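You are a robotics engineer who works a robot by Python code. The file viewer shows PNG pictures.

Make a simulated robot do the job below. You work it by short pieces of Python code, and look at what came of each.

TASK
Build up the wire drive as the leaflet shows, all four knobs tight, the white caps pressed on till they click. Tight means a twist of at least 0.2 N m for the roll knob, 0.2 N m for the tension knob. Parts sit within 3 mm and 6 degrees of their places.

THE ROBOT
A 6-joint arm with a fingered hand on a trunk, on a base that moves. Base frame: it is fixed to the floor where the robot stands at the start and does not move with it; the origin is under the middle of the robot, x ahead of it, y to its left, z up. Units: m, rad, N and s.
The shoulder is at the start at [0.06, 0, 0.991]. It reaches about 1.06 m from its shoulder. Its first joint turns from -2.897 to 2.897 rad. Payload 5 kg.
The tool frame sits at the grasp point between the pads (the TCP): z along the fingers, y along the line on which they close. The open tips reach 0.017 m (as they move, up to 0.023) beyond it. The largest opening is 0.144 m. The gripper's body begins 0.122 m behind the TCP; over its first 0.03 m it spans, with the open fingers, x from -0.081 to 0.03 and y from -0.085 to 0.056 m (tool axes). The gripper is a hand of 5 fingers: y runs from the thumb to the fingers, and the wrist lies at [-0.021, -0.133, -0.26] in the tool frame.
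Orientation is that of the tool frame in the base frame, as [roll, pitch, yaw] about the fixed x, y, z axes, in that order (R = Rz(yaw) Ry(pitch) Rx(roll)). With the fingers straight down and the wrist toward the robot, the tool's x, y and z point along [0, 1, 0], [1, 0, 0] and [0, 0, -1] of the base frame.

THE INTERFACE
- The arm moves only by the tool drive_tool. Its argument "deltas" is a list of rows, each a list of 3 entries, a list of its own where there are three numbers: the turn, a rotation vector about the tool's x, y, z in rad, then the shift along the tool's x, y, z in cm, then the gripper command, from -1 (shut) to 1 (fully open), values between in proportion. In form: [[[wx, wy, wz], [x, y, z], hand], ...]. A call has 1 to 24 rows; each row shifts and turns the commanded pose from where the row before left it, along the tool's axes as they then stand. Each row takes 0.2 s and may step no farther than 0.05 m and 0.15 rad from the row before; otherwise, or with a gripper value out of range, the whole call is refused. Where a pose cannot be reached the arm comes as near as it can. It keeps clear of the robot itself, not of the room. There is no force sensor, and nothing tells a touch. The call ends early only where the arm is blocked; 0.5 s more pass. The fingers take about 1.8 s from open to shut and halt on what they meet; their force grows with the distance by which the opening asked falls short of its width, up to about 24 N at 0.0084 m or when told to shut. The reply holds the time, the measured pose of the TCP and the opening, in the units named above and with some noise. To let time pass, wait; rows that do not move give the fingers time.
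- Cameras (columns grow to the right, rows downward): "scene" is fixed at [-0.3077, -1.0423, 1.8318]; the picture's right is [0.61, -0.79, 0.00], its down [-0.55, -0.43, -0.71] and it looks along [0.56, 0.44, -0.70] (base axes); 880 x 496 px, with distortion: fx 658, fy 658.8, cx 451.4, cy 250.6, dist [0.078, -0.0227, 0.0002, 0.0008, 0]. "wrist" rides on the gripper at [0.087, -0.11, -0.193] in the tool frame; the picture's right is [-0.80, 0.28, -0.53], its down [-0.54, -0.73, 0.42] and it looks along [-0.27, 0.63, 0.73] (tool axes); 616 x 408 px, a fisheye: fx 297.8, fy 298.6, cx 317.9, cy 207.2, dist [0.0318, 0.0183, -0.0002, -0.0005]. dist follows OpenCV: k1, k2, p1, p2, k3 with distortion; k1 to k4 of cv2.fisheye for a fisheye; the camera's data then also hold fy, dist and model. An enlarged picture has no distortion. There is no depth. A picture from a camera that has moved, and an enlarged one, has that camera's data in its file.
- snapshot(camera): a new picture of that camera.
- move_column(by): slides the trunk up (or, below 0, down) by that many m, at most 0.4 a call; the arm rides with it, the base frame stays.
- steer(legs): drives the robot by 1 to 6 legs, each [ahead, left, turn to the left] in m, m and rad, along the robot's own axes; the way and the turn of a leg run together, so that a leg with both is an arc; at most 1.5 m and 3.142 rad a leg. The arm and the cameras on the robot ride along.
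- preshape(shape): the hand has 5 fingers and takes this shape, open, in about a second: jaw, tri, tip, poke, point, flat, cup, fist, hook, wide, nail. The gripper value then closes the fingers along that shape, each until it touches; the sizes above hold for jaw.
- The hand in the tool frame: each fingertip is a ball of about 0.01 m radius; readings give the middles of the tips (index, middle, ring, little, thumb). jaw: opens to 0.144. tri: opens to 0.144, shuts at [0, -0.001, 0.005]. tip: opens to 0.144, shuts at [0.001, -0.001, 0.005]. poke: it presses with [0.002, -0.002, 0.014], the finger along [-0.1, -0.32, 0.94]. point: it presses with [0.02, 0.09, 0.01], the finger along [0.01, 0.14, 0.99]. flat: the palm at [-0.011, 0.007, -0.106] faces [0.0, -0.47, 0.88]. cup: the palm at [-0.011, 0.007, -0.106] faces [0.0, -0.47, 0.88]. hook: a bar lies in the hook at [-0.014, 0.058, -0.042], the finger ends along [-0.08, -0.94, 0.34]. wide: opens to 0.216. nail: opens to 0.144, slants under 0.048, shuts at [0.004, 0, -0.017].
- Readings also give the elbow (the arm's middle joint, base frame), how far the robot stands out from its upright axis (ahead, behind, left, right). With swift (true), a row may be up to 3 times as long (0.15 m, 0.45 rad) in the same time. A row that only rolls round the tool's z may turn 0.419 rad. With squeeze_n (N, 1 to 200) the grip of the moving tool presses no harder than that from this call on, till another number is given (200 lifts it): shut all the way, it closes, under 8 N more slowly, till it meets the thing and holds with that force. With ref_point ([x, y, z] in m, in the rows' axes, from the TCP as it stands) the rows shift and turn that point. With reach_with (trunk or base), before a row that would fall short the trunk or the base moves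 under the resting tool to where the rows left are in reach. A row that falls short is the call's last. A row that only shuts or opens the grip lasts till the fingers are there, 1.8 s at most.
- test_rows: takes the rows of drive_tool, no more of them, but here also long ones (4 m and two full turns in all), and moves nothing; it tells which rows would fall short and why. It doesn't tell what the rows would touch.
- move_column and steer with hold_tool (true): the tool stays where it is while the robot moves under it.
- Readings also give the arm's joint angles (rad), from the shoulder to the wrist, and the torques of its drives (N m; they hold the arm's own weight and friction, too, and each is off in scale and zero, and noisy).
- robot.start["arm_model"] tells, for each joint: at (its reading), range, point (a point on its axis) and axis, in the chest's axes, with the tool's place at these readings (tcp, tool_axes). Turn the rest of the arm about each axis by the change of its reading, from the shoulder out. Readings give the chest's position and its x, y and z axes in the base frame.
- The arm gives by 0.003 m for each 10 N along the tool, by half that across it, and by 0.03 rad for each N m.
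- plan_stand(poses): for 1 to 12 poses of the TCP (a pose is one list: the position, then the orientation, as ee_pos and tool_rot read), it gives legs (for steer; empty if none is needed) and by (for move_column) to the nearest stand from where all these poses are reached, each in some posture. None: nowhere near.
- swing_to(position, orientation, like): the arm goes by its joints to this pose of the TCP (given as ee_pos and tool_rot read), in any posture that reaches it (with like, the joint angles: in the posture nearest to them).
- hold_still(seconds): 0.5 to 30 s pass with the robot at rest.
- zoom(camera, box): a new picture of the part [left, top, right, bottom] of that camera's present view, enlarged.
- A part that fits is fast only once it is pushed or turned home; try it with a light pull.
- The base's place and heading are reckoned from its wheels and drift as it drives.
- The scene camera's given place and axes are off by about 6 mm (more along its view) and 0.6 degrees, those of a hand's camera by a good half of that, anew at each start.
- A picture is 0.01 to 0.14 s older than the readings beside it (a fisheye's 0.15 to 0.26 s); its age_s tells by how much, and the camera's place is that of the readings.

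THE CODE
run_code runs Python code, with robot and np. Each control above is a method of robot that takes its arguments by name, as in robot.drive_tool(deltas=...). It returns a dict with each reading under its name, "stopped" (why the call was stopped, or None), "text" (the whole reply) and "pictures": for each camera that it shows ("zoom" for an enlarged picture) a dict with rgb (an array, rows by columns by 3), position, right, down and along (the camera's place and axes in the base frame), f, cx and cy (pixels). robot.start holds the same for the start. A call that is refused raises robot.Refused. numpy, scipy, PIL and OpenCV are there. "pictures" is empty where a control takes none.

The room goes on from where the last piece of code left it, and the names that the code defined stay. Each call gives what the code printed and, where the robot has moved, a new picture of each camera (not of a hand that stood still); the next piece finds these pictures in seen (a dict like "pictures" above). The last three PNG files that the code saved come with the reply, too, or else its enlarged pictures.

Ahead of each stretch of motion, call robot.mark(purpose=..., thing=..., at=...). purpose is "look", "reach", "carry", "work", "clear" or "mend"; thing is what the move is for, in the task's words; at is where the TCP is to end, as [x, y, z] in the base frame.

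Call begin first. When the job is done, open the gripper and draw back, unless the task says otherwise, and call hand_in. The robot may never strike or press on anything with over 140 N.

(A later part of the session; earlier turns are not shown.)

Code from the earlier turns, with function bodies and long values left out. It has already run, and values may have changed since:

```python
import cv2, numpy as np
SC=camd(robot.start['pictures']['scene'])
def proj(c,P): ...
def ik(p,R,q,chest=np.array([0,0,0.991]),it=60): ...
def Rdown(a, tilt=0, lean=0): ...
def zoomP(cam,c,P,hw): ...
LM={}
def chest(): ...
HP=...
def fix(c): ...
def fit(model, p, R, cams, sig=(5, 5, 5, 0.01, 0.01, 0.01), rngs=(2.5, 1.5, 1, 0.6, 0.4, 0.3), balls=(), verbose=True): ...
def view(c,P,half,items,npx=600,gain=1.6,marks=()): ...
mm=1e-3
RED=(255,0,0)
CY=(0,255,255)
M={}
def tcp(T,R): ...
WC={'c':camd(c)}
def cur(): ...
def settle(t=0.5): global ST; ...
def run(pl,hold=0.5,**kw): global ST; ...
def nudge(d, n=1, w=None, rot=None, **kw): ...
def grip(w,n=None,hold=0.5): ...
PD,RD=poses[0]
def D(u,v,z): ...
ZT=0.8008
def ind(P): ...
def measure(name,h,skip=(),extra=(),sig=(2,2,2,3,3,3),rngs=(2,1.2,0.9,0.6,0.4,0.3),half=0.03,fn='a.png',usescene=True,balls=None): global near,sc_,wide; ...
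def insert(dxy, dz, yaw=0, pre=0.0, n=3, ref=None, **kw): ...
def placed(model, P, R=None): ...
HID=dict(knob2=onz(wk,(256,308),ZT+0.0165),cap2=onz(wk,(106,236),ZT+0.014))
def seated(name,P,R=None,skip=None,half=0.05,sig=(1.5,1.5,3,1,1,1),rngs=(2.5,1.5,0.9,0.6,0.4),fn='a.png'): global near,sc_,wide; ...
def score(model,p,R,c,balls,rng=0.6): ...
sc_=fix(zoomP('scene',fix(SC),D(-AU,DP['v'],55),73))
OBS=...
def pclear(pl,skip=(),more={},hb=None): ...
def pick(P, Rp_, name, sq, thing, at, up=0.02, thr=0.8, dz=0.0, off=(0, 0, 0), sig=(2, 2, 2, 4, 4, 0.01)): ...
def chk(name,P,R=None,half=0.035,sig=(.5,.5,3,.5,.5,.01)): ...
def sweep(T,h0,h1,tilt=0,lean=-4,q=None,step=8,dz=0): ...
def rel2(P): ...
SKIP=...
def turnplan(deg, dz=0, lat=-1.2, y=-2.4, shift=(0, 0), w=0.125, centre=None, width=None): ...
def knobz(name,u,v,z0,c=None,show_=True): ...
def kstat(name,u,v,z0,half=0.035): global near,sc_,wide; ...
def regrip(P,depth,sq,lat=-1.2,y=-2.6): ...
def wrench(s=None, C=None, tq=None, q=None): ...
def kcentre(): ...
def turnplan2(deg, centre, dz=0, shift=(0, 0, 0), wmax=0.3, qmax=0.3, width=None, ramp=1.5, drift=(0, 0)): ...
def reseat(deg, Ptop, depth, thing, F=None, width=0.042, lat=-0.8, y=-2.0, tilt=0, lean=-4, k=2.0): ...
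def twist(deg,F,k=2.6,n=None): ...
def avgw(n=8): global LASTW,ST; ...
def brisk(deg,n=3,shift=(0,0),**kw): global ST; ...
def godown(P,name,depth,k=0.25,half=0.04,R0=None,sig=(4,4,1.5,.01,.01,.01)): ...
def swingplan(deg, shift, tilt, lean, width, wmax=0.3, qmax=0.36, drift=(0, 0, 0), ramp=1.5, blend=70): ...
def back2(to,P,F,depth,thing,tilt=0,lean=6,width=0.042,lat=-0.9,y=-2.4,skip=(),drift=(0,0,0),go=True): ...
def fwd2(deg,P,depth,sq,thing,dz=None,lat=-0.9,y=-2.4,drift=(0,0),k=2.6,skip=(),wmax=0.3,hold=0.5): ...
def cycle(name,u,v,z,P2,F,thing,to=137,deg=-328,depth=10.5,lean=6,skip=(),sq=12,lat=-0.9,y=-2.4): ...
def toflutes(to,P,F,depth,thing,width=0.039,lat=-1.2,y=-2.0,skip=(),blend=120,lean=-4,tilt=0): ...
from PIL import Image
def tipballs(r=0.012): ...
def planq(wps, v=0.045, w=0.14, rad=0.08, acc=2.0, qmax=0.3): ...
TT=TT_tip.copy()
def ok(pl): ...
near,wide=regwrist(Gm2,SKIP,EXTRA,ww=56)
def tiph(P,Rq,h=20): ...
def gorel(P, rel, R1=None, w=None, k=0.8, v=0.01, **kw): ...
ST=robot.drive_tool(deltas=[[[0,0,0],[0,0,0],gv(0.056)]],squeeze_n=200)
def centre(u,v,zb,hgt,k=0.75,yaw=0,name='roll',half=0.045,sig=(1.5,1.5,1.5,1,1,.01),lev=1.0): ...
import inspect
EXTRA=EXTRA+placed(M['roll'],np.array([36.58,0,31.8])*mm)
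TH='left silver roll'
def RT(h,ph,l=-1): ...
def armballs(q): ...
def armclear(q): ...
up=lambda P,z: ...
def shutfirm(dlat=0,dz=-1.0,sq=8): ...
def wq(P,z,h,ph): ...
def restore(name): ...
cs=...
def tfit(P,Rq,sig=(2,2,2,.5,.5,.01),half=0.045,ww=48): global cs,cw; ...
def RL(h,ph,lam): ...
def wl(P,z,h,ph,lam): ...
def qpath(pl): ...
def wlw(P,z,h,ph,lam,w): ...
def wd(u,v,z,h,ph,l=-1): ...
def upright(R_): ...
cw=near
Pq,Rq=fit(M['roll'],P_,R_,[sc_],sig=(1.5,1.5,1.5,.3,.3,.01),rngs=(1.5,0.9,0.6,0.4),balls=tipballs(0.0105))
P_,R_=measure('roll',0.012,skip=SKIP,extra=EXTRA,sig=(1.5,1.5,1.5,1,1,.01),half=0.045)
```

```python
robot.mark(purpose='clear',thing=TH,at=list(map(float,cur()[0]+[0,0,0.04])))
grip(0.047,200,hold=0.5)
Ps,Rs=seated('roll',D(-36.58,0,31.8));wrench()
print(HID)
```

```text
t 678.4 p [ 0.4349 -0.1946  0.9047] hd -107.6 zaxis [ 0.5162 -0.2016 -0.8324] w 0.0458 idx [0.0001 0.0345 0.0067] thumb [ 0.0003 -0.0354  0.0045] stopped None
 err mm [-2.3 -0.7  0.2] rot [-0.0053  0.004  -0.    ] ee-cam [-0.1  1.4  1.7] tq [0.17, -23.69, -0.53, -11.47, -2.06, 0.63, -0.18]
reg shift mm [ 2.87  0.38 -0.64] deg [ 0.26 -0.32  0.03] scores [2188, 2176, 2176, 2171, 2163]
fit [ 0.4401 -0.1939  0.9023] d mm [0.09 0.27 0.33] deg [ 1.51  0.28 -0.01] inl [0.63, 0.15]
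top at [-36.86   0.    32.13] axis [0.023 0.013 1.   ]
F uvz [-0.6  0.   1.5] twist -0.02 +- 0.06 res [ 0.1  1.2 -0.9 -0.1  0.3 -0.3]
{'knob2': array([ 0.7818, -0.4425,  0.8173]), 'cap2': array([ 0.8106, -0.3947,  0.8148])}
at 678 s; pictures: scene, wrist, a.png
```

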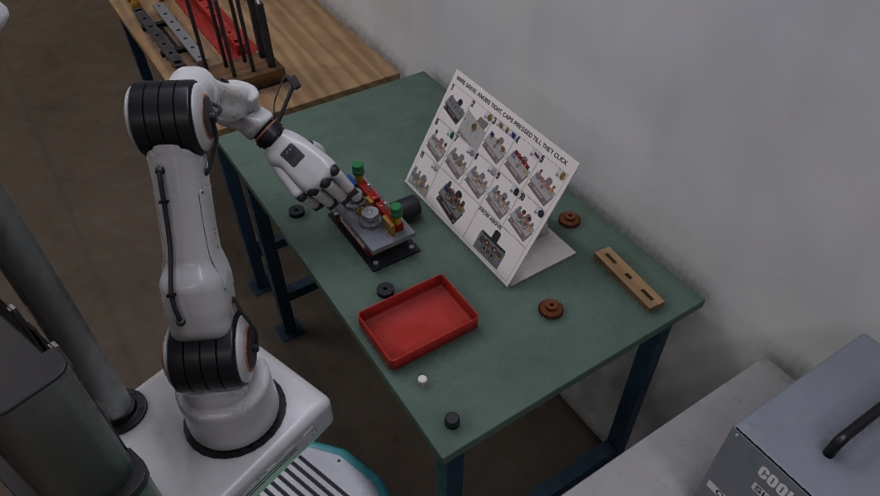

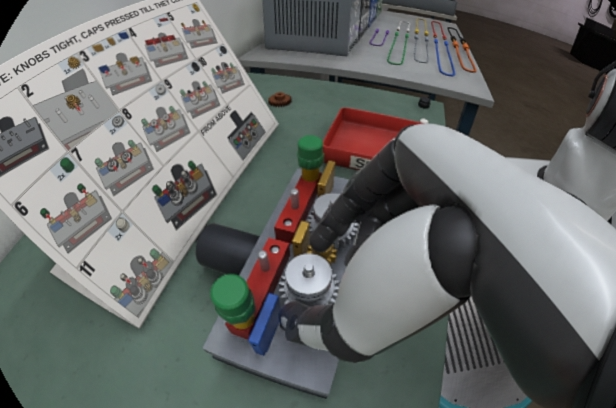

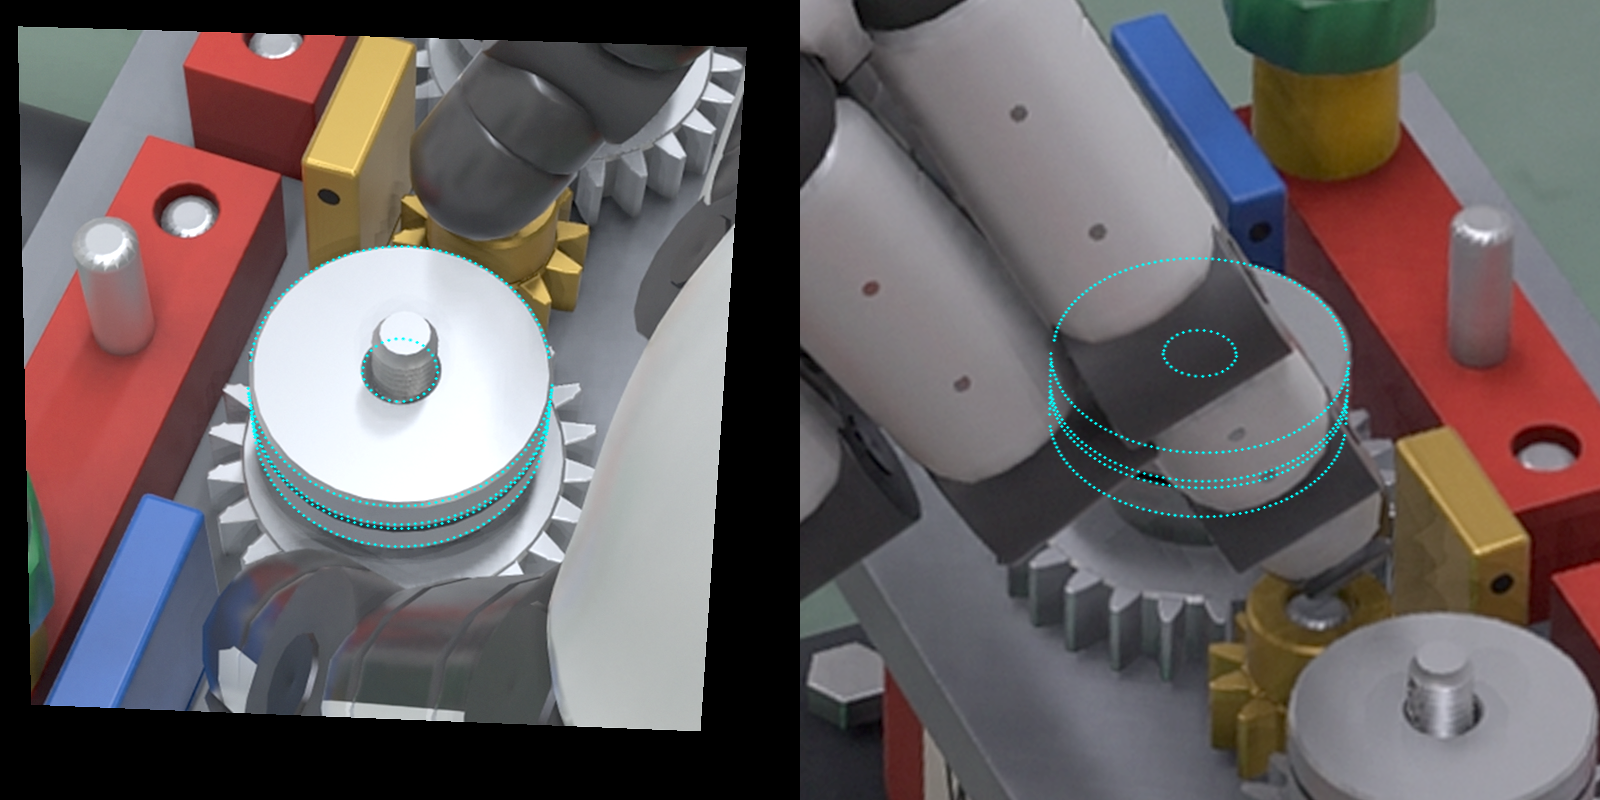

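```python
EXTRA=EXTRA+placed(M['roll'],np.array([-36.58,0,31.8])*mm);OBS['roL']=('c',-36.58,0,18.55,19.8,31.8)
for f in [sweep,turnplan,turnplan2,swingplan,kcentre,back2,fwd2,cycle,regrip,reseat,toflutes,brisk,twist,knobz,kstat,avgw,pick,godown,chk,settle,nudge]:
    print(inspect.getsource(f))
print(M['green'])
```

```text
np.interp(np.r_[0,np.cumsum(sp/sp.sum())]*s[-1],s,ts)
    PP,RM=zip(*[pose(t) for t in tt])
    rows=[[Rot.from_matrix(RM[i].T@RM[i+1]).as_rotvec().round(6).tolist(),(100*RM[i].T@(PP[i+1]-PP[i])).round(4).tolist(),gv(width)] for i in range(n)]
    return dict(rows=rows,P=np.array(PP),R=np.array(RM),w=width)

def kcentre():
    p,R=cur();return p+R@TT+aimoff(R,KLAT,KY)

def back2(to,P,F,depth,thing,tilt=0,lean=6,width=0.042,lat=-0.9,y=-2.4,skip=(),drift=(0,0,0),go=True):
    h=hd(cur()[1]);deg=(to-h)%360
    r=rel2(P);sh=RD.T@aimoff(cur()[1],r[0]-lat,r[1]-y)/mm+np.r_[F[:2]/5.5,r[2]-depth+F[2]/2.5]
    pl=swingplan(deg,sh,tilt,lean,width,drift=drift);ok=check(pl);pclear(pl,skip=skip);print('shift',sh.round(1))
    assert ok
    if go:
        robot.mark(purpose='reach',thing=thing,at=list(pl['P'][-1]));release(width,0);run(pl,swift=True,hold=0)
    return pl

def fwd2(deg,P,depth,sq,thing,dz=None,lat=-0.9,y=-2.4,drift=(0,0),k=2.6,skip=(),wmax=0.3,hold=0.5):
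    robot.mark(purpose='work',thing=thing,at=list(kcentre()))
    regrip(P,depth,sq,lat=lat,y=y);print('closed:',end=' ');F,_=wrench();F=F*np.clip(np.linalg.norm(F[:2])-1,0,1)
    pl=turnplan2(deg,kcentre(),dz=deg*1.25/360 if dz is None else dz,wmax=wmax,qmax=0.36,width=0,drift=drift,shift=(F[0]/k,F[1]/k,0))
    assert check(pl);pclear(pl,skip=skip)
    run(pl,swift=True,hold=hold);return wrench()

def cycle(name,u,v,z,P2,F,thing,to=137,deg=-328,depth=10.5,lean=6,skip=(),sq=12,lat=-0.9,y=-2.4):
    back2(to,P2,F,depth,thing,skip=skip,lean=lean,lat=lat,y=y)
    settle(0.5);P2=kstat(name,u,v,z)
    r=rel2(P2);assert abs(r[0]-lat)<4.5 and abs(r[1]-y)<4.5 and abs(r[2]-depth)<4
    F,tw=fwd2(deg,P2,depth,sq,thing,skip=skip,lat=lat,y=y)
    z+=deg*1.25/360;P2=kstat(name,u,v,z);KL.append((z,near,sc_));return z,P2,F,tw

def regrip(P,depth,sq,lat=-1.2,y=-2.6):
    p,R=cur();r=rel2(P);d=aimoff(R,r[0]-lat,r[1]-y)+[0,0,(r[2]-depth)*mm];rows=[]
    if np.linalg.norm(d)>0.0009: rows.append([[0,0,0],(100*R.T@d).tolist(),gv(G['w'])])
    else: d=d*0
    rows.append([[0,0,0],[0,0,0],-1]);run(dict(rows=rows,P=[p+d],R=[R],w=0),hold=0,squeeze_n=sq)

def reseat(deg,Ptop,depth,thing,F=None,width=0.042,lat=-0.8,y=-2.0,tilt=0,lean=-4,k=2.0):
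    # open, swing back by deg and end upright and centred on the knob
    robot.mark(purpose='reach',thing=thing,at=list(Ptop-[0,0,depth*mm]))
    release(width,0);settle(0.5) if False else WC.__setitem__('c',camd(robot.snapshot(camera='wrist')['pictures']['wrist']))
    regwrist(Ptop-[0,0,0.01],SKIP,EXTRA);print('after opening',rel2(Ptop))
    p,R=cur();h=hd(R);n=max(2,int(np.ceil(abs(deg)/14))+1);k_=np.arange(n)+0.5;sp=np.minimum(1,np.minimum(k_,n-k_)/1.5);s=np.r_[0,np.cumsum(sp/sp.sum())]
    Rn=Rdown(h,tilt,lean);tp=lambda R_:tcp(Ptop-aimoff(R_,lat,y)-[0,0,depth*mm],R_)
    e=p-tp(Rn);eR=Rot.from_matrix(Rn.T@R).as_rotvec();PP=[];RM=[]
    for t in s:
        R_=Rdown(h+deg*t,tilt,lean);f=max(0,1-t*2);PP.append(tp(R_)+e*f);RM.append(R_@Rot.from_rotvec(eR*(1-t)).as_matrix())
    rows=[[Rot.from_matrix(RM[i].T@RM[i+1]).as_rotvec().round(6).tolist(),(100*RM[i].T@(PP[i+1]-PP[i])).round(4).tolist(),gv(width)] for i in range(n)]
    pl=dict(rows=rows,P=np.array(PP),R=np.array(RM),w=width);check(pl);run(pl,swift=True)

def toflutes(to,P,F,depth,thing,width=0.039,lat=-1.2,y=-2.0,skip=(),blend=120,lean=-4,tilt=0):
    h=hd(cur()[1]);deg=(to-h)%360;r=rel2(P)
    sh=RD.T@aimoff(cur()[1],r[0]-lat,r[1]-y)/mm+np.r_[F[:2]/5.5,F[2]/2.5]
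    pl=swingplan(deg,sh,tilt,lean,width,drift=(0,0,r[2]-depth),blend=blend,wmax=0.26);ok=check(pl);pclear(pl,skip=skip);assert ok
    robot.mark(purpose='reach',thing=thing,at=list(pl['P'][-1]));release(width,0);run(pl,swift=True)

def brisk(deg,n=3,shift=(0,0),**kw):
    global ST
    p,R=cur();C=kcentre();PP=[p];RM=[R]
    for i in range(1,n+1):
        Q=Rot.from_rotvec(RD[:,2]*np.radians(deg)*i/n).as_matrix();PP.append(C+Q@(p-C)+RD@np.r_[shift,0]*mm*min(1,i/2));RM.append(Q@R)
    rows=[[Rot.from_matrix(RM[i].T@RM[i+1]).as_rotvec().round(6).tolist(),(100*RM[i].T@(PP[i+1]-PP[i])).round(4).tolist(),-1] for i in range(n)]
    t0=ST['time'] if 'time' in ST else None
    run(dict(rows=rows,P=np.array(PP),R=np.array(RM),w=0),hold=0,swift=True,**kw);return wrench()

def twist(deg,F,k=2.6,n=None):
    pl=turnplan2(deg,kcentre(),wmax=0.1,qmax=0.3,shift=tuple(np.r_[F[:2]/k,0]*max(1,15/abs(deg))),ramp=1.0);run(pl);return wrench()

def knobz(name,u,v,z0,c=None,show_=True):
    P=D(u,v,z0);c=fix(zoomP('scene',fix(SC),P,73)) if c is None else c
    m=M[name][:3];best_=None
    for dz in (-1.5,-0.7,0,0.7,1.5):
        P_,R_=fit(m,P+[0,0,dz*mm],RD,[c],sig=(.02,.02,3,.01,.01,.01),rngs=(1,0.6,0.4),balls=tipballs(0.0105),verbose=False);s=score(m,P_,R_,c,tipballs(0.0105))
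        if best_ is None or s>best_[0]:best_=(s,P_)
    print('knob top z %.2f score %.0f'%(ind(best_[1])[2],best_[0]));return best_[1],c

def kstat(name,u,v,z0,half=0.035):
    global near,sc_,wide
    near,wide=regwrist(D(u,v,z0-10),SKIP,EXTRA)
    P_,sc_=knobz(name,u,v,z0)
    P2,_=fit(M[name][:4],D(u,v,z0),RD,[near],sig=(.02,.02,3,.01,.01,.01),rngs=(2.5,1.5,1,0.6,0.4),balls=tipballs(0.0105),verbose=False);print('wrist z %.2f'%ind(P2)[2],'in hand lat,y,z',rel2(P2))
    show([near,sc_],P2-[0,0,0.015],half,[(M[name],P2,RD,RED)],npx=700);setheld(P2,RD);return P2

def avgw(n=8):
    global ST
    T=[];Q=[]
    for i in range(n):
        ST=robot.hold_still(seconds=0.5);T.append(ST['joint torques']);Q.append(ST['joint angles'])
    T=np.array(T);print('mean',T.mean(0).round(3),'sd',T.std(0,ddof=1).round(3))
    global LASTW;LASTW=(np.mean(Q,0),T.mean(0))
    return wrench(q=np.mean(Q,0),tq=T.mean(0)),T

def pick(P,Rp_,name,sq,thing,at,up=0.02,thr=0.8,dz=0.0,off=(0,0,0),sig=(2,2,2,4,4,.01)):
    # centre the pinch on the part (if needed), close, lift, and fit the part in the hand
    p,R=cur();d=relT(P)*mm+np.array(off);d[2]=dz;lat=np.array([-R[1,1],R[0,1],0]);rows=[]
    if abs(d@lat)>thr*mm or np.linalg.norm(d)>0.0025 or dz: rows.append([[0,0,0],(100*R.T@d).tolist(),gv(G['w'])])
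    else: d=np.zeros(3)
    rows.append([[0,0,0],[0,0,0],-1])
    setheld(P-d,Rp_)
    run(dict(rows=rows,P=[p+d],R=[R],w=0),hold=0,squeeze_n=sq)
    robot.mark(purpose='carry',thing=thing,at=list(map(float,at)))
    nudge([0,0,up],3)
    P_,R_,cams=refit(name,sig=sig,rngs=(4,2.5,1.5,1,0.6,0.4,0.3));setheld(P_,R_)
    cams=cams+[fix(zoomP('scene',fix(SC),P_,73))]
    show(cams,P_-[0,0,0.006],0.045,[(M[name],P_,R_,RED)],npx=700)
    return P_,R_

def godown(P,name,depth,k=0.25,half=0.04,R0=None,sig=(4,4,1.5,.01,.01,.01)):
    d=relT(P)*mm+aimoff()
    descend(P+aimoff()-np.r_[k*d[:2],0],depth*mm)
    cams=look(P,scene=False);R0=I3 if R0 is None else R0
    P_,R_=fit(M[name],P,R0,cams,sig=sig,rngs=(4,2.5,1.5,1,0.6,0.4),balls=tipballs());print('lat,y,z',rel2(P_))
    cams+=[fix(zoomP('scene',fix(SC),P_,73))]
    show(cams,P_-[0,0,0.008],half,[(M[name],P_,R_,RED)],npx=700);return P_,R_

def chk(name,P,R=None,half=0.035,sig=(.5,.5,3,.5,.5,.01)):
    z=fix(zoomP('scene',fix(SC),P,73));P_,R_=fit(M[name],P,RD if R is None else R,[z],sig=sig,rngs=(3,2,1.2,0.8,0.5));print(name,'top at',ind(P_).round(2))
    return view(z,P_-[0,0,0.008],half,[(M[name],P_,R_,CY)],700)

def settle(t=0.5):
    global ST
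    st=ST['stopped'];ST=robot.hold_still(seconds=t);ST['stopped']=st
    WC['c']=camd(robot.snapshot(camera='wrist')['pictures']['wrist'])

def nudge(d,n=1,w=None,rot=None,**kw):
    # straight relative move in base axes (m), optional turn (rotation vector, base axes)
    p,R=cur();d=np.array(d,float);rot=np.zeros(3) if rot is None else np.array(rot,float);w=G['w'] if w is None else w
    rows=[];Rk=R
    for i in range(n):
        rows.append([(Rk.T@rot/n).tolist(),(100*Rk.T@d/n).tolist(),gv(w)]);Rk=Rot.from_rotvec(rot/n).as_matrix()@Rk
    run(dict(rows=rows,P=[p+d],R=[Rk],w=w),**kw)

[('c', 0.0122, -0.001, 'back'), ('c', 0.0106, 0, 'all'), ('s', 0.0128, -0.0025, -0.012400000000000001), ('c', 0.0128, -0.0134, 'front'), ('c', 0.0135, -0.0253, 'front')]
at 678 s; pictures: none, as the robot has not moved
```

```python
Pk=np.array(LM['knob1']);ck=fix(zoomP('scene',fix(SC),Pk,37));Pc=np.array(LM['cap1']);cc=fix(zoomP('scene',fix(SC),Pc,37))
print(ck['position']-Pk,cc['position']-Pc)
Image.fromarray(np.hstack([view(ck,Pk,0.022,[],880,gain=1.9),view(cc,Pc,0.022,[],880)])).save('a.png')
```

```text
[-0.4913 -0.3724  1.0232] [-0.5213 -0.4655  1.0243]
at 678 s; pictures: a.png
```

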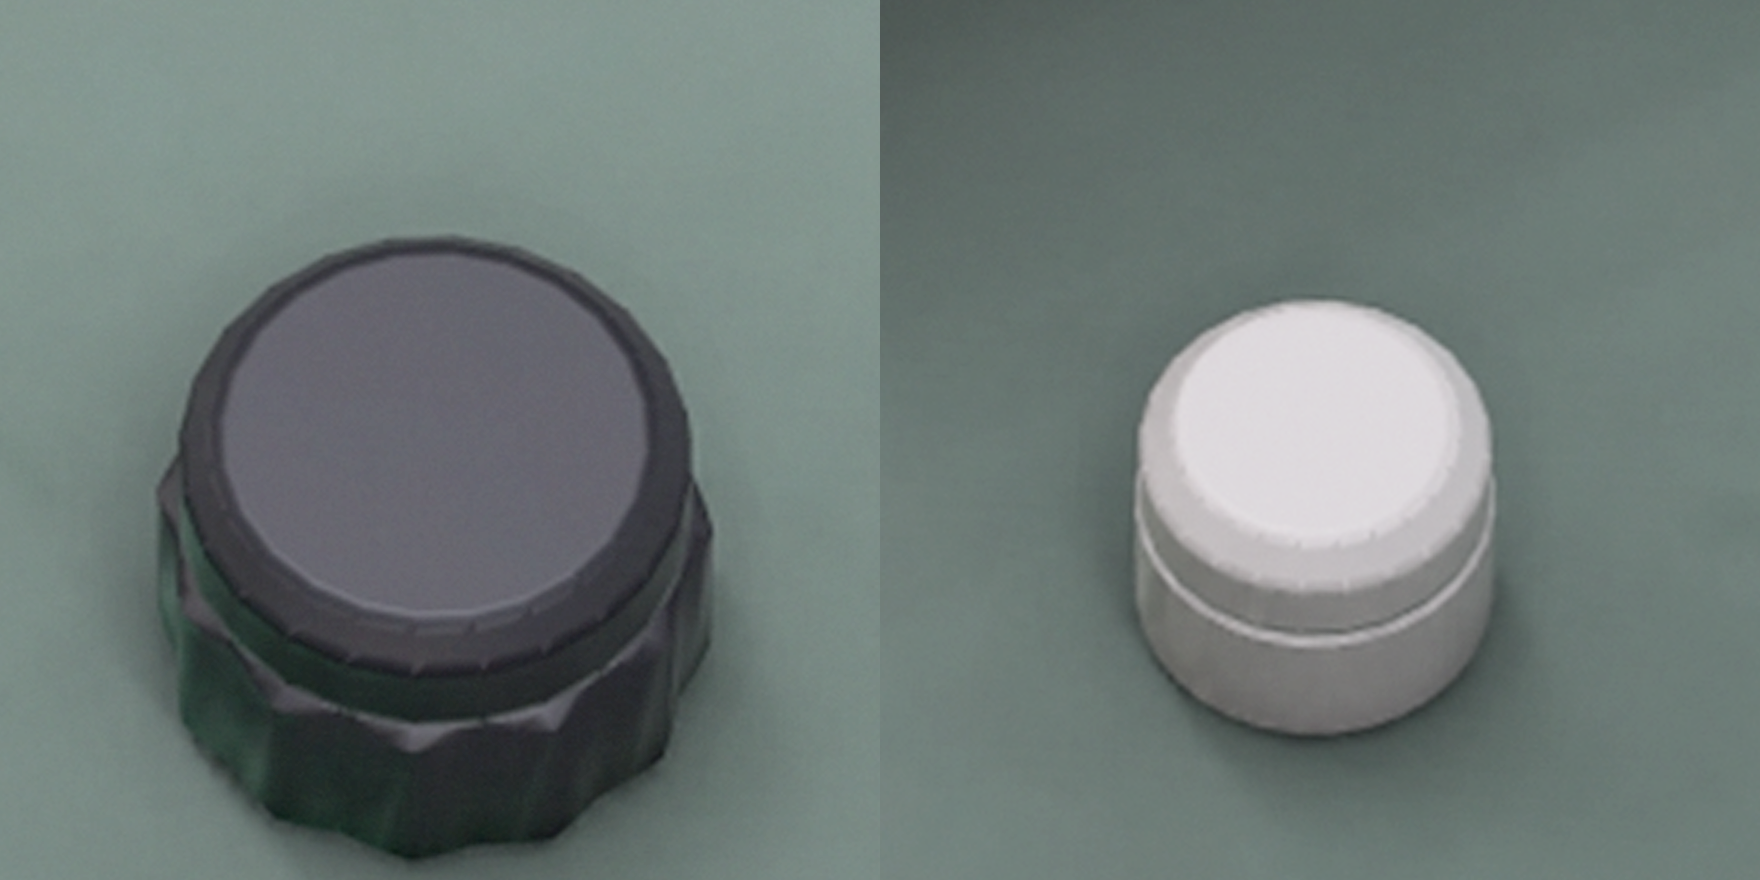

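```python
M['black']=[('c',12.2*mm,-1.2*mm,'back'),('c',10.7*mm,0,'all'),('s',12.75*mm,-2.5*mm,-6*mm),('c',12.75*mm,-6.8*mm,'front'),('c',13.5*mm,-18.3*mm,'front')]
M['cap']=[('c',8.3*mm,-1.3*mm,'back'),('c',7.0*mm,0,'front'),('s',8.8*mm,-2.5*mm,-5.5*mm),('c',8.85*mm,-6.1*mm,'front'),('s',9*mm,-7*mm,-14*mm),('c',9*mm,-14.8*mm,'front')]
Pk,_=fit(M['black'],np.r_[Pk[:2]-[0.0025,0.002],ZT+0.0186],np.eye(3),[ck],sig=(4,4,.01,.01,.01,.01),rngs=(3,2,1,0.6,0.4));Pc,_=fit(M['cap'],np.r_[Pc[:2]-[0.002,0.002],ZT+0.0151],np.eye(3),[cc],sig=(4,4,.01,.01,.01,.01),rngs=(3,2,1,0.6,0.4));print(Pk,Pc)
Image.fromarray(np.hstack([view(ck,Pk,0.022,[(M['black'],Pk,np.eye(3),CY)],600,gain=1.9),view(cc,Pc,0.022,[(M['cap'],Pc,np.eye(3),RED)],600)])).save('b.png')
z=robot.zoom(camera='scene',box=[130,30,430,200])['pictures']['zoom'];cz=fix(z);im=cv2.resize(np.ascontiguousarray(z['rgb']),None,fx=2,fy=2,interpolation=cv2.INTER_CUBIC)
p,R=cur();A=armballs(np.array(ST['joint angles']))
def circ(P,r,col,t=''):
    uv=proj(cz,P)[0]*2;rr=r*cz['f']/np.linalg.norm(P-cz['position'])*2;cv2.circle(im,(int(uv[0]),int(uv[1])),int(rr),col,1);cv2.putText(im,t,(int(uv[0]),int(uv[1])),0,0.6,col,1)
for n,(a,r) in HP.items(): circ(p+R@np.array(a),r,(0,255,255),n)
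for i,a in enumerate(A): circ(a,0.05,(255,0,255),'J%d'%i)
Image.fromarray(im).save('a.png');print([(R.T@(a-p)).round(3) for a in A[3:]])
```

```text
fit [ 0.1747 -0.6776  0.8194] d mm [-0.4   0.12 -0.  ] deg [-0.  0.  0.] inl [0.69]
fit [ 0.2062 -0.5834  0.8159] d mm [ 0.67  1.17 -0.  ] deg [ 0. -0. -0.] inl [0.82]
[ 0.1747 -0.6776  0.8194] [ 0.2062 -0.5834  0.8159]
[array([-0.025,  0.071, -0.449]), array([-0.021, -0.136, -0.262]), array([-0.021, -0.094, -0.207])]
at 678 s; pictures: b.png, a.png
```

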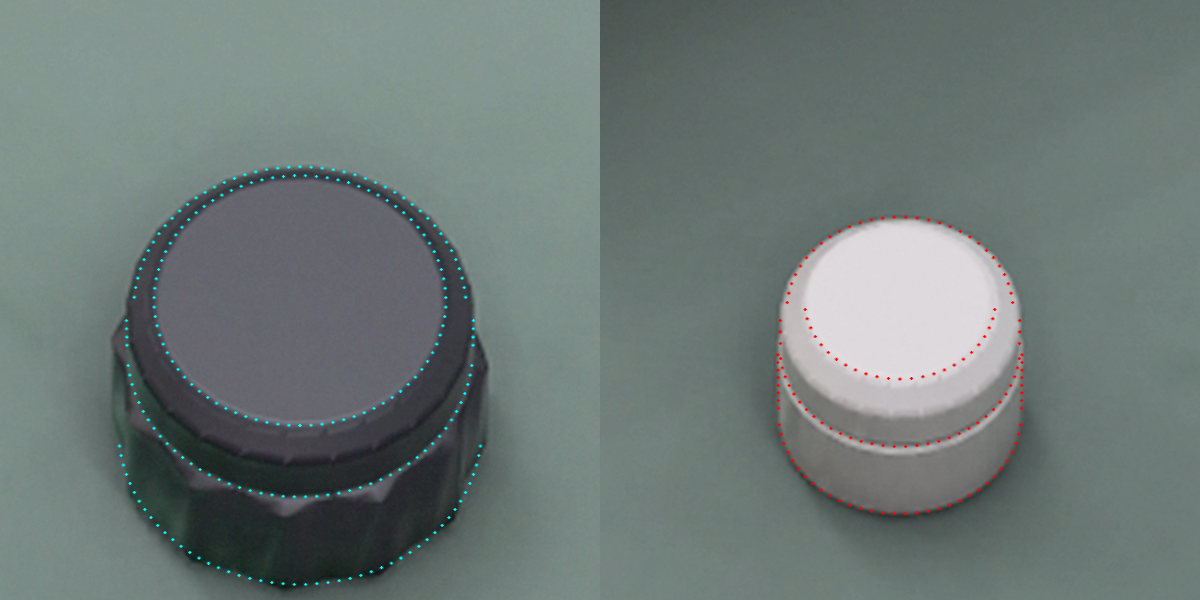

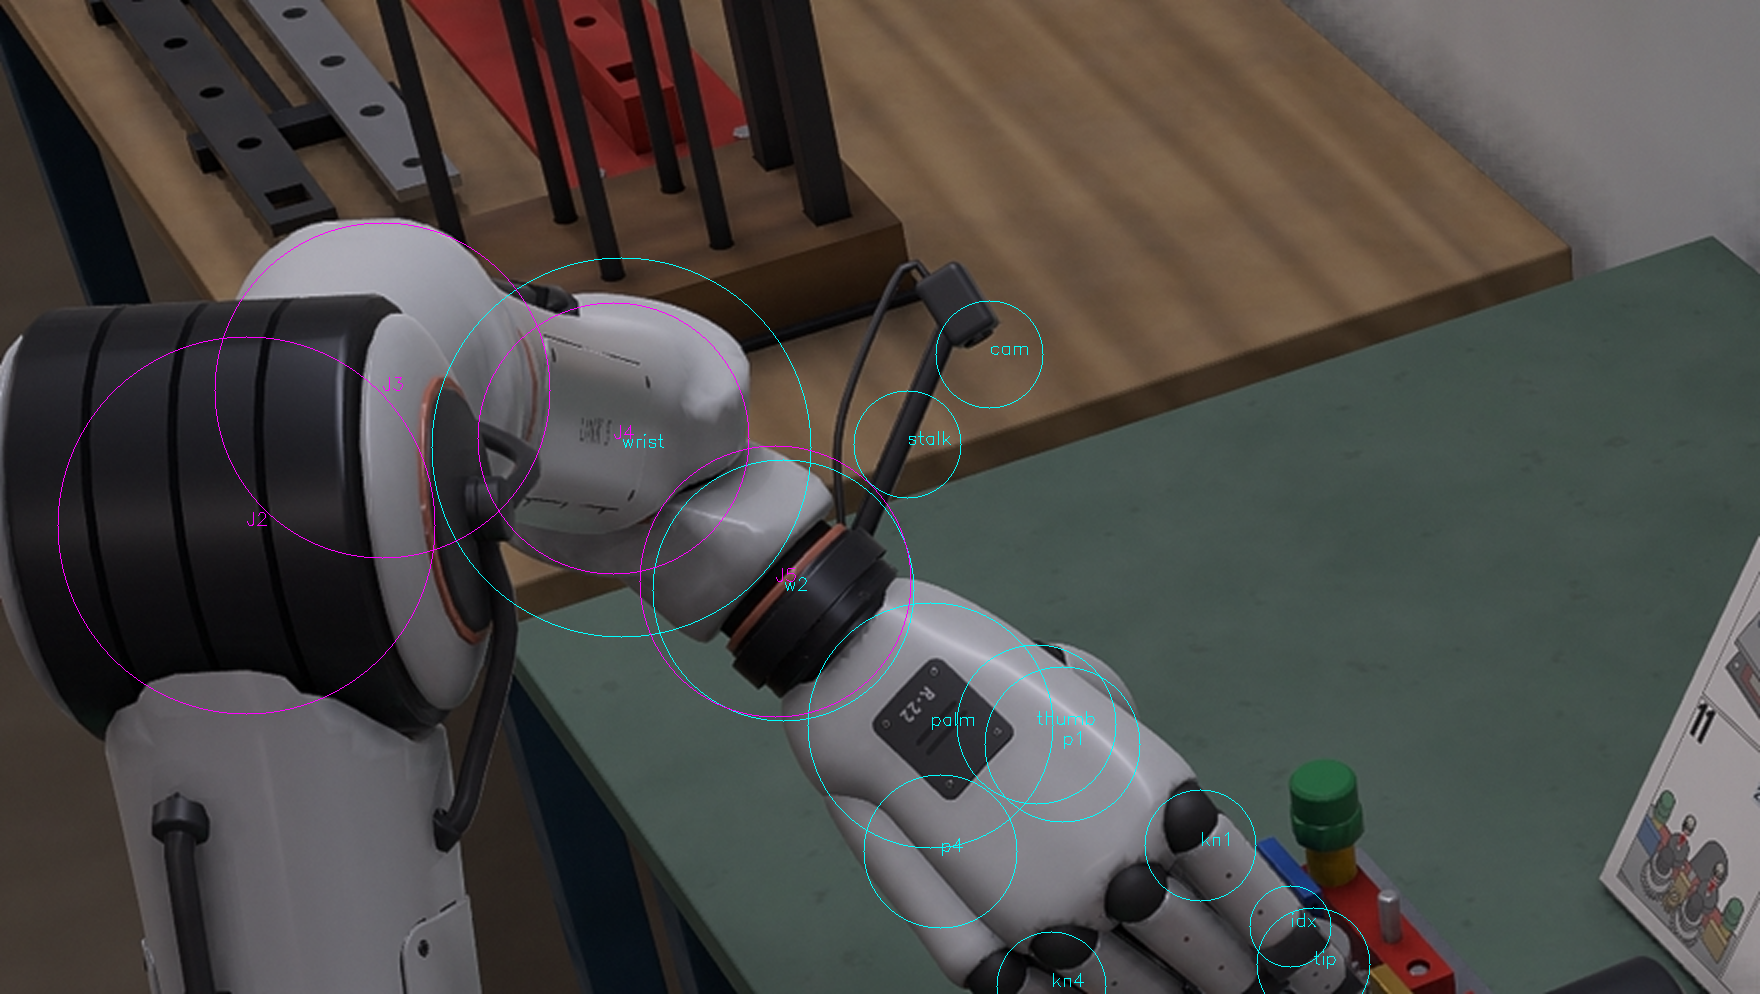

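```python
cp,cR=chest()
for l in (-4,0):
  o=[]
  for h in range(-150,80,10):
    Rt=Rdown(h,0,l);pt=tcp(up(Pk,11),Rt);best_=None
    for q0 in ([0.9,0.1,0,2.2,-1.4,1.3,2.0],[0.9,0.1,0,2.2,1.4,1.3,-2.0]):
        q,e_,sv=ik(cR.T@(pt-cp),cR.T@Rt,np.array(q0),np.zeros(3),it=100)
        if e_<1e-4: best_=q
    if best_ is not None: print(l,h,best_.round(2))
```

```text
-4 -150 [ 0.56  0.14  0.    2.24 -1.08  1.46  2.02]
-4 -140 [ 0.54  0.08  0.    2.31  2.78 -1.36 -0.39]
-4 -130 [ 0.53  0.02  0.    2.39  2.66 -1.25 -0.51]
-4 -120 [ 0.54 -0.05  0.    2.47  2.53 -1.13 -0.63]
-4 -110 [ 0.56 -0.12  0.    2.54  2.4  -1.   -0.77]
-4 -10 [ 1.35 -0.09  0.    2.51  0.87  0.87 -2.25]
-4 0 [ 1.36 -0.02  0.    2.43  0.75  1.   -2.37]
-4 10 [ 1.36  0.05  0.    2.35  0.63  1.12 -2.48]
-4 20 [ 1.34  0.11  0.    2.28  0.51  1.24 -2.59]
-4 30 [ 1.32  0.17  0.    2.2   0.39  1.35 -2.69]
-4 40 [ 1.29  0.23  0.    2.13  0.28  1.45 -2.8 ]
-4 50 [ 1.26  0.28  0.    2.06  0.17  1.54 -2.9 ]
0 -150 [ 0.6   0.1   0.    2.25 -1.02  1.4   1.99]
0 -140 [ 0.58  0.05  0.    2.32  2.8  -1.3  -0.49]
0 -130 [ 0.58 -0.01  0.    2.39  2.69 -1.19 -0.62]
0 -120 [ 0.59 -0.07  0.    2.46  2.58 -1.07 -0.75]
0 -110 [ 0.62 -0.14  0.    2.52 -1.18  0.95  1.74]
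0 -20 [ 1.26 -0.15  0.    2.54  0.86  0.68 -1.93]
0 -10 [ 1.29 -0.09  0.    2.48  0.77  0.82 -2.09]
0 0 [ 1.31 -0.03  0.    2.41  0.68  0.95 -2.23]
0 10 [ 1.31  0.03  0.    2.34  0.57  1.07 -2.36]
0 20 [ 1.3   0.09  0.    2.28  0.47  1.18 -2.48]
0 30 [ 1.28  0.14  0.    2.21  0.37  1.28 -2.6 ]
0 40 [ 1.25  0.19  0.    2.14  0.26  1.38 -2.72]
0 50 [ 1.22  0.24  0.    2.08  0.16  1.48 -2.83]
0 60 [ 1.19  0.28  0.    2.03  0.06  1.56 -2.95]
at 678 s; pictures: none, as the robot has not moved
```

```python
def sweep2(T,lean,tilt=0,q0=(-0.5,0.1,0,2.0,-1.1,1.3,1.4),h0=-80,step=4):
    cp,cR=chest();R=Rdown(h0,tilt,lean);q=ik(cR.T@(tcp(T,R)-cp),cR.T@R,np.array(q0,float),np.zeros(3),it=100)[0];out={}
    for hs_ in (np.arange(h0,200,step),np.arange(h0,-300,-step)):
        qq=q.copy()
        for h in hs_:
            R=Rdown(h,tilt,lean);q2,e_,sv=ik(cR.T@(tcp(T,R)-cp),cR.T@R,qq,np.zeros(3))
            if e_>1e-4: break
            out[h]=(q2,sv,np.abs(q2-qq).max());qq=q2
    hs_=sorted(out);return hs_[0],hs_[-1],round(max(v[2] for v in out.values()),2),round(min(v[1] for v in out.values()),3),round(max(v[0][3] for v in out.values()),2),out[hs_[-1]][0].round(1),out[hs_[0]][0].round(1)
for u in (36.58,-36.58):
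    for l in (-6,-4,-2,-1,0,2,4,6): print(u,l,sweep2(D(u,0,46),l))
```

```text
36.58 -6 (np.int64(-216), np.int64(124), np.float64(0.32), np.float64(0.032), np.float64(2.38), array([ 0. ,  0.4,  0. ,  1.6, -0.1,  2. , -3. ]), array([-0.1,  0.5,  0. ,  1.4, -0.4,  2.3,  3. ]))
36.58 -4 (np.int64(-212), np.int64(128), np.float64(0.27), np.float64(0.038), np.float64(2.35), array([-0. ,  0.4,  0. ,  1.6, -0.1,  2. , -3. ]), array([-0.1,  0.5,  0. ,  1.4, -0.4,  2.3,  2.9]))
36.58 -2 (np.int64(-212), np.int64(128), np.float64(0.24), np.float64(0.044), np.float64(2.32), array([-0. ,  0.4,  0. ,  1.6, -0.1,  2. , -3. ]), array([-0.1,  0.5,  0. ,  1.4, -0.4,  2.2,  3. ]))
36.58 -1 (np.int64(-212), np.int64(128), np.float64(0.22), np.float64(0.046), np.float64(2.3), array([-0. ,  0.4,  0. ,  1.6, -0.1,  2. , -2.9]), array([-0.1,  0.5,  0. ,  1.5, -0.4,  2.2,  3. ]))
36.58 0 (np.int64(-208), np.int64(132), np.float64(0.21), np.float64(0.049), np.float64(2.29), array([-0. ,  0.4,  0. ,  1.6, -0.2,  2. , -3. ]), array([-0.1,  0.5,  0. ,  1.5, -0.4,  2.2,  2.9]))
36.58 2 (np.int64(-208), np.int64(132), np.float64(0.18), np.float64(0.055), np.float64(2.25), array([-0.1,  0.4,  0. ,  1.6, -0.2,  1.9, -3. ]), array([-0.1,  0.5,  0. ,  1.5, -0.4,  2.1,  3. ]))
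36.58 4 (np.int64(-204), np.int64(132), np.float64(0.17), np.float64(0.061), np.float64(2.22), array([-0.1,  0.4,  0. ,  1.6, -0.2,  1.9, -2.9]), array([-0.1,  0.4,  0. ,  1.5, -0.4,  2.1,  2.9]))
36.58 6 (np.int64(-204), np.int64(136), np.float64(0.15), np.float64(0.068), np.float64(2.19), array([-0.1,  0.4,  0. ,  1.6, -0.2,  1.9, -3. ]), array([-0.1,  0.4,  0. ,  1.5, -0.4,  2.1,  3. ]))
-36.58 -6 (np.int64(-144), np.int64(132), np.float64(0.32), np.float64(0.029), np.float64(2.27), array([-0.1,  0.5,  0. ,  1.4, -0.1,  2.1, -3. ]), array([-0.4,  0.7,  0. ,  1.1, -1.4,  2.8,  1.7]))
-36.58 -4 (np.int64(-208), np.int64(132), np.float64(0.27), np.float64(0.032), np.float64(2.23), array([-0.1,  0.5,  0. ,  1.4, -0.1,  2. , -2.9]), array([-0.2,  0.6,  0. ,  1.2, -0.4,  2.3,  3. ]))
-36.58 -2 (np.int64(-204), np.int64(136), np.float64(0.23), np.float64(0.044), np.float64(2.2), array([-0.2,  0.5,  0. ,  1.4, -0.2,  2.1, -3. ]), array([-0.2,  0.6,  0. ,  1.2, -0.5,  2.3,  2.9]))
-36.58 -1 (np.int64(-204), np.int64(136), np.float64(0.22), np.float64(0.048), np.float64(2.19), array([-0.2,  0.5,  0. ,  1.4, -0.2,  2. , -3. ]), array([-0.2,  0.6,  0. ,  1.3, -0.4,  2.3,  2.9]))
-36.58 0 (np.int64(-204), np.int64(136), np.float64(0.2), np.float64(0.051), np.float64(2.17), array([-0.2,  0.5,  0. ,  1.4, -0.2,  2. , -2.9]), array([-0.2,  0.6,  0. ,  1.3, -0.4,  2.3,  3. ]))
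-36.58 2 (np.int64(-204), np.int64(140), np.float64(0.18), np.float64(0.058), np.float64(2.14), array([-0.2,  0.5,  0. ,  1.4, -0.2,  2. , -3. ]), array([-0.2,  0.6,  0. ,  1.3, -0.4,  2.2,  3. ]))
-36.58 4 (np.int64(-200), np.int64(140), np.float64(0.16), np.float64(0.065), np.float64(2.11), array([-0.2,  0.5,  0. ,  1.4, -0.2,  2. , -3. ]), array([-0.3,  0.6,  0. ,  1.3, -0.4,  2.2,  3. ]))
-36.58 6 (np.int64(-200), np.int64(144), np.float64(0.15), np.float64(0.071), np.float64(2.07), array([-0.2,  0.5,  0. ,  1.4, -0.2,  2. , -3. ]), array([-0.3,  0.5,  0. ,  1.3, -0.4,  2.1,  3. ]))
at 678 s; pictures: none, as the robot has not moved
```

```python
def handballs(w):
    # balls (tool frame, m) of the hand in shape tip, with the tips' gap w
    y=w/2+0.0100;k=y-0.025
    ch={'thumb':[((0,-y-0.001,0.004),.0098),((0,-y-0.014+0.2*k,-0.027),.0116),((0,-0.053-0.45*k,-0.075),.015),((0,-0.044,-0.123),.018)],
     'tnail':[((0,-y-0.0055,0.0125),.0027),((0,-y-0.0120,0.005),.0027)],
     'idx':[((0.001,y-0.001,0.005),.0095),((0.002,y+0.0115-0.1*k,-0.018),.0100),((0.006,0.043+0.6*k,-0.048),.0115),((0.012,0.045,-0.1),.013)],
     'inail':[((0.001,y+0.001,0.0135),.0025),((0.001,y+0.007,0.0065),.0025)],
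     'mid':[((-.0115,-.007,-.068),.01),((-.012,.002,-.048),.01),((-.014,.038,-.045),.0105),((-.014,.042,-.098),.012)],
     'ring':[((-.036,-.011,-.079),.01),((-.036,-.004,-.056),.01),((-.038,.034,-.047),.0105),((-.037,.038,-.1),.012)],
     'lit':[((-.052,-.013,-.089),.01),((-.054,-.008,-.068),.01),((-.057,.022,-.059),.0105),((-.06,.03,-.113),.013)]}
    B=[];N=[]
    for n,c_ in ch.items():
        for (a,ra),(b_,rb) in zip(c_[:-1],c_[1:]):
            for t in np.linspace(0,1,8): B.append(np.r_[np.array(a)*(1-t)+np.array(b_)*t,ra*(1-t)+rb*t]);N.append(n)
    for n,a,r in [('cam',(0.087,-0.11,-0.193),.011),('cam',(0.0913,-0.120,-0.205),.017),('wrist',(-0.021,-0.134,-0.261),.055),('w2',(-0.021,-0.093,-0.206),.045),('palm',(-0.022,-0.045,-0.155),.047),('p1',(0.005,-0.01,-0.135),.028),('p4',(-0.054,-0.02,-0.135),.028),('stalk',(0.05,-0.1,-0.195),.015)]: B.append(np.r_[a,r]);N.append(n)
    return np.array(B),np.array(N)
OBS['knob1']=('c',*ind(Pk)[:2],14,-69,-50);OBS['cap1']=('c',*ind(Pc)[:2],9,-69,-54)
p,R=cur();b=ind(p+R@TT);R1=RT(-125,0);print(b,ind(Pk))
def wdw(u,v,z,h,ph,w=None,l=-1): R_=RT(h,ph,l);return (tcp(D(u,v,z),R_),R_,w)
wps=[(p+RD@np.array([0,-6,40])*mm,R,None),wdw(30,-15,92,-111,-27,0.044),wdw(180,-15,90,-116,-15),wdw(360,-40,45,-122,-4,0.04),(tcp(Pk+[0,0,0.045],R1),R1,None),(tcp(Pk+[0,0,0.014],R1),R1,None)]
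pl=planq(wps,v=0.04,w=0.13,rad=0.03,acc=2.5,qmax=0.22);pclear(pl,hb=handballs,skip=['roL','rL']);Q=qpath(pl);ok(pl)
```

```text
[-36.7718   1.1926  30.1686] [ 505.8052 -100.3395  -49.8313]
least clearance [((4.8, 'idx', 'gM'), 0), ((6.6, 'idx', 'gM'), 0), ((11.8, 'thumb', 'knob1'), 18)]
joint travel [1.4 0.6 0.  0.6 0.3 0.8 0.9] (161, 'kL')
rows 19 ikerr 0.0000 maxdq 0.10 sv 0.114 q4 1.81..2.41 q [ 0.57 -0.09  0.    2.41 -1.13  1.2   1.79] leaf ('tip', np.float64(0.18))
every row is in reach
at 678 s; pictures: scene, wrist
```

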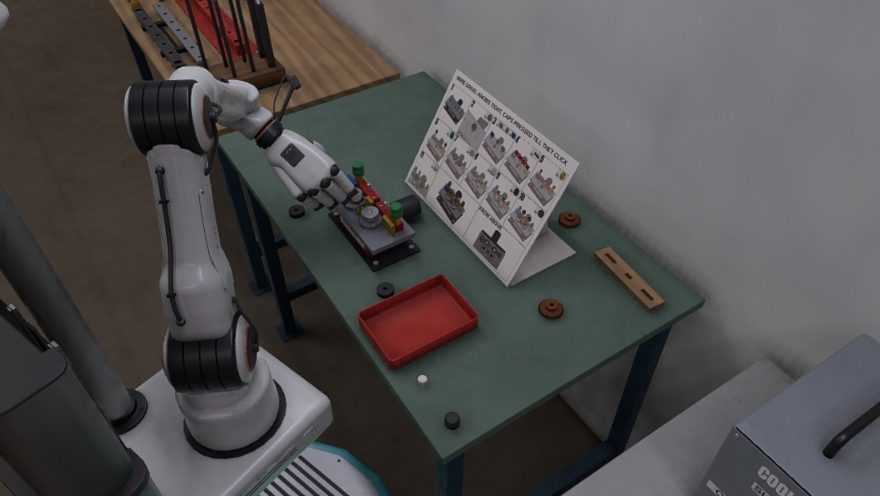

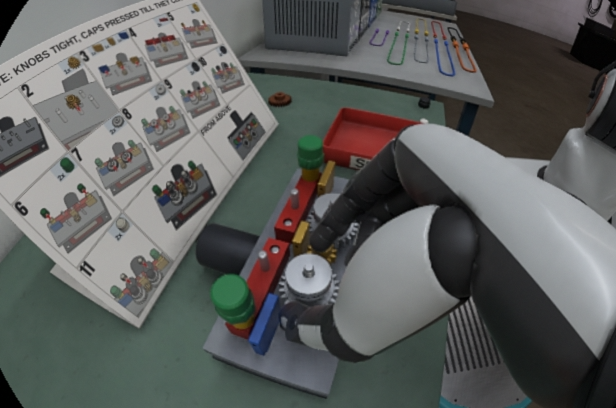

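```python
TH='right roll knob'
robot.mark(purpose='reach',thing=TH,at=list(map(float,tcp(up(Pk,11),R1))));run(pl)
def pfit(name,P,Rq=None,sig=(3,3,1.5,.01,.01,.01),h=18.6,half=0.04,ww=44,scene=True,gain=1.35,rngs=(3,2,1.2,0.7,0.4,0.3),starts=((0,0,0),)):
    global cw,cs
    Rq=np.eye(3) if Rq is None else Rq
    cw=fix(zoomP('wrist',fix(WC['c']),P-Rq[:,2]*0.006,ww));res=[]
    for s_ in starts:
        P_,R_=fit(M[name],P+np.array(s_)*mm,Rq,[cw],sig=sig,rngs=rngs,balls=tipballs(),verbose=False);res.append((score(M[name],P_,R_,cw,tipballs()),P_,R_))
    _,P_,R_=max(res,key=lambda r:r[0]);print([round(r[0]) for r in res],P_,'rel',rel2(P_),'axis',R_[:,2].round(3));tiph(P_,R_,h)
    cams=[cw]
    if scene: cs=fix(zoomP('scene',fix(SC),P_,73));cams.append(cs)
    Image.fromarray(np.hstack([view(c_,P_-R_[:,2]*0.006,half,[(M[name],P_,R_,CY)],750,gain=gain) for c_ in cams])).save('a.png');return P_,R_
Pk2,Rk2=pfit('black',Pk,gain=1.8,starts=((0,0,0),(0,2,1),(-2,2,1),(2,0,1)))
```

```text
t 683.9 p [ 0.1709 -0.6746  0.8407] hd -125.1 zaxis [-0.0131 -0.0147 -0.9998] w 0.0402 idx [0.0004 0.0299 0.0055] thumb [ 0.     -0.0327  0.0048] stopped None
 err mm [-2.7  3.4  2.5] rot [-0.0004  0.0031 -0.0024] ee-cam [ 0.3  1.7 -0.8] tq [-0.08, -13.1, -0.64, -11.9, -1.95, 0.45, 0.01]
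[177, 178, 175, 176] [ 0.1755 -0.6761  0.8199] rel [  3.94  -0.44 -15.93] axis [-0. -0.  1.]
tip heights [34.4, 33.9] in hand [ 4.67 -1.75 20.71] [-0.0023  0.0196 -0.9998]
at 684 s; pictures: scene, wrist, a.png
```

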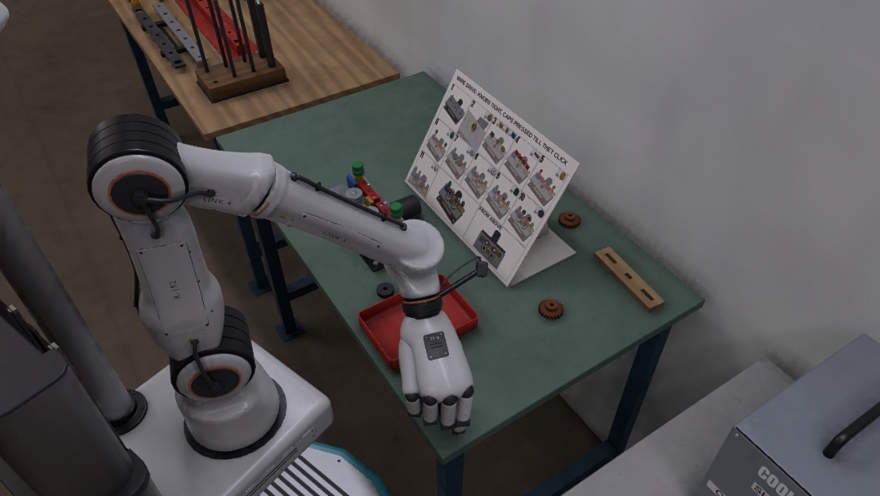

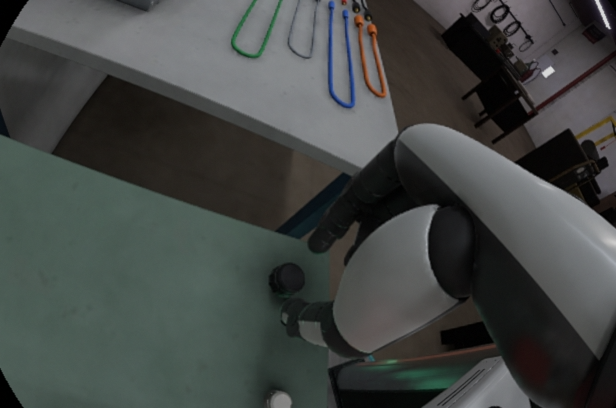

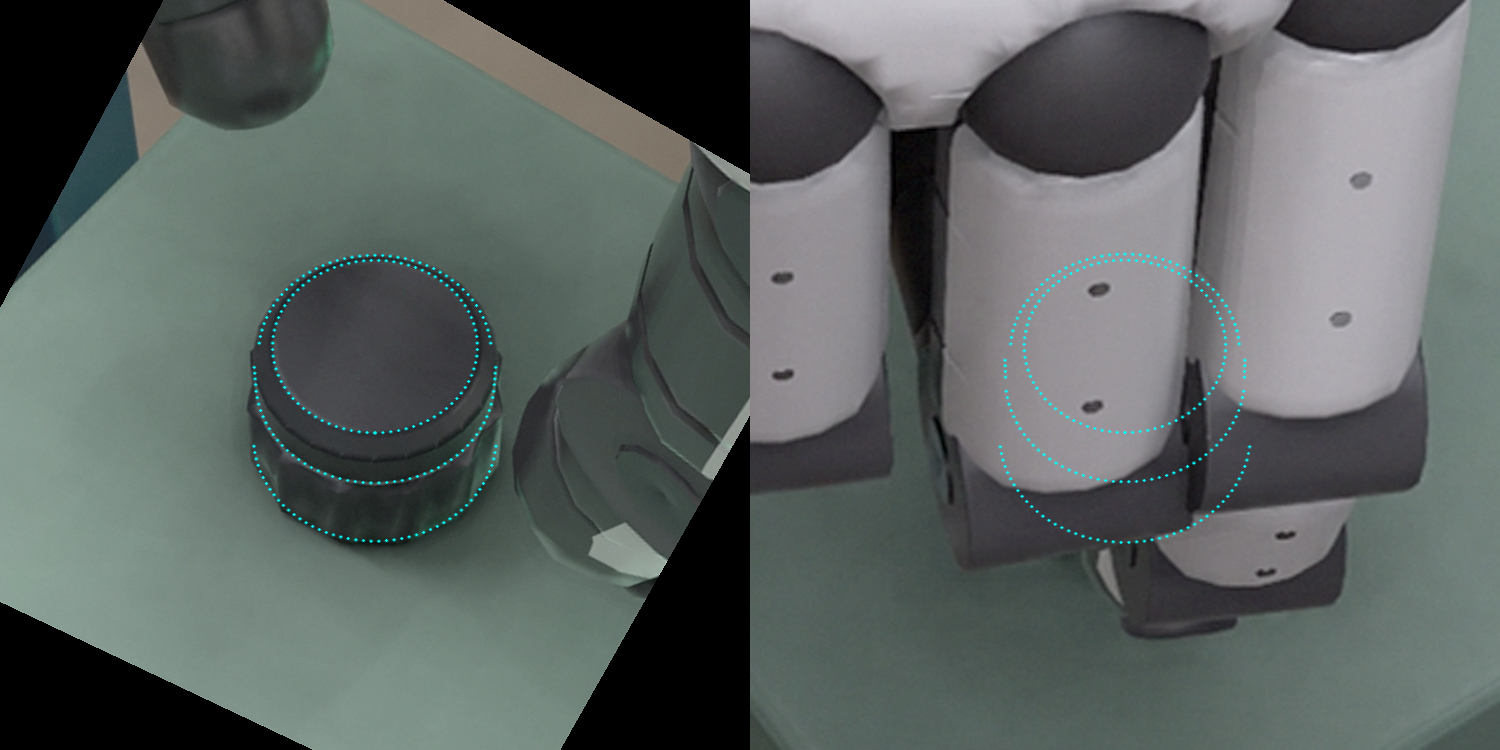

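```python
gorel(Pk2,(-0.7,-1.8,8.6),R1,w=0.036,k=0.8);wrench()
Pk3,Rk3=pfit('black',Pk2,sig=(2,2,0.7,.01,.01,.01),gain=1.8,scene=False)
```

```text
t 685.7 p [ 0.1725 -0.679   0.8179] hd -124.9 zaxis [-0.0071 -0.0111 -0.9999] w 0.0356 idx [0.0004 0.0292 0.0067] thumb [-0.0006 -0.0305  0.0039] stopped None
 err mm [-0.8 -1.4  1.8] rot [ 0.0032 -0.0029  0.0015] ee-cam [-1.3  1.3  0.6] tq [-0.06, -11.96, -0.38, -9.66, -1.67, 0.34, 0.03]
F uvz [-1.5 -0.7  6. ] twist 0.01 +- 0.04 res [-1.5  0.5  1.  -0.9  0.4  0.6]
[164] [ 0.1762 -0.6764  0.8199] rel [ 0.82 -3.31  6.81] axis [-0. -0.  1.]
tip heights [10.3, 12.3] in hand [ 1.52 -4.22 -2.06] [ 0.0005  0.0132 -0.9999]
at 686 s; pictures: scene, wrist, a.png
```

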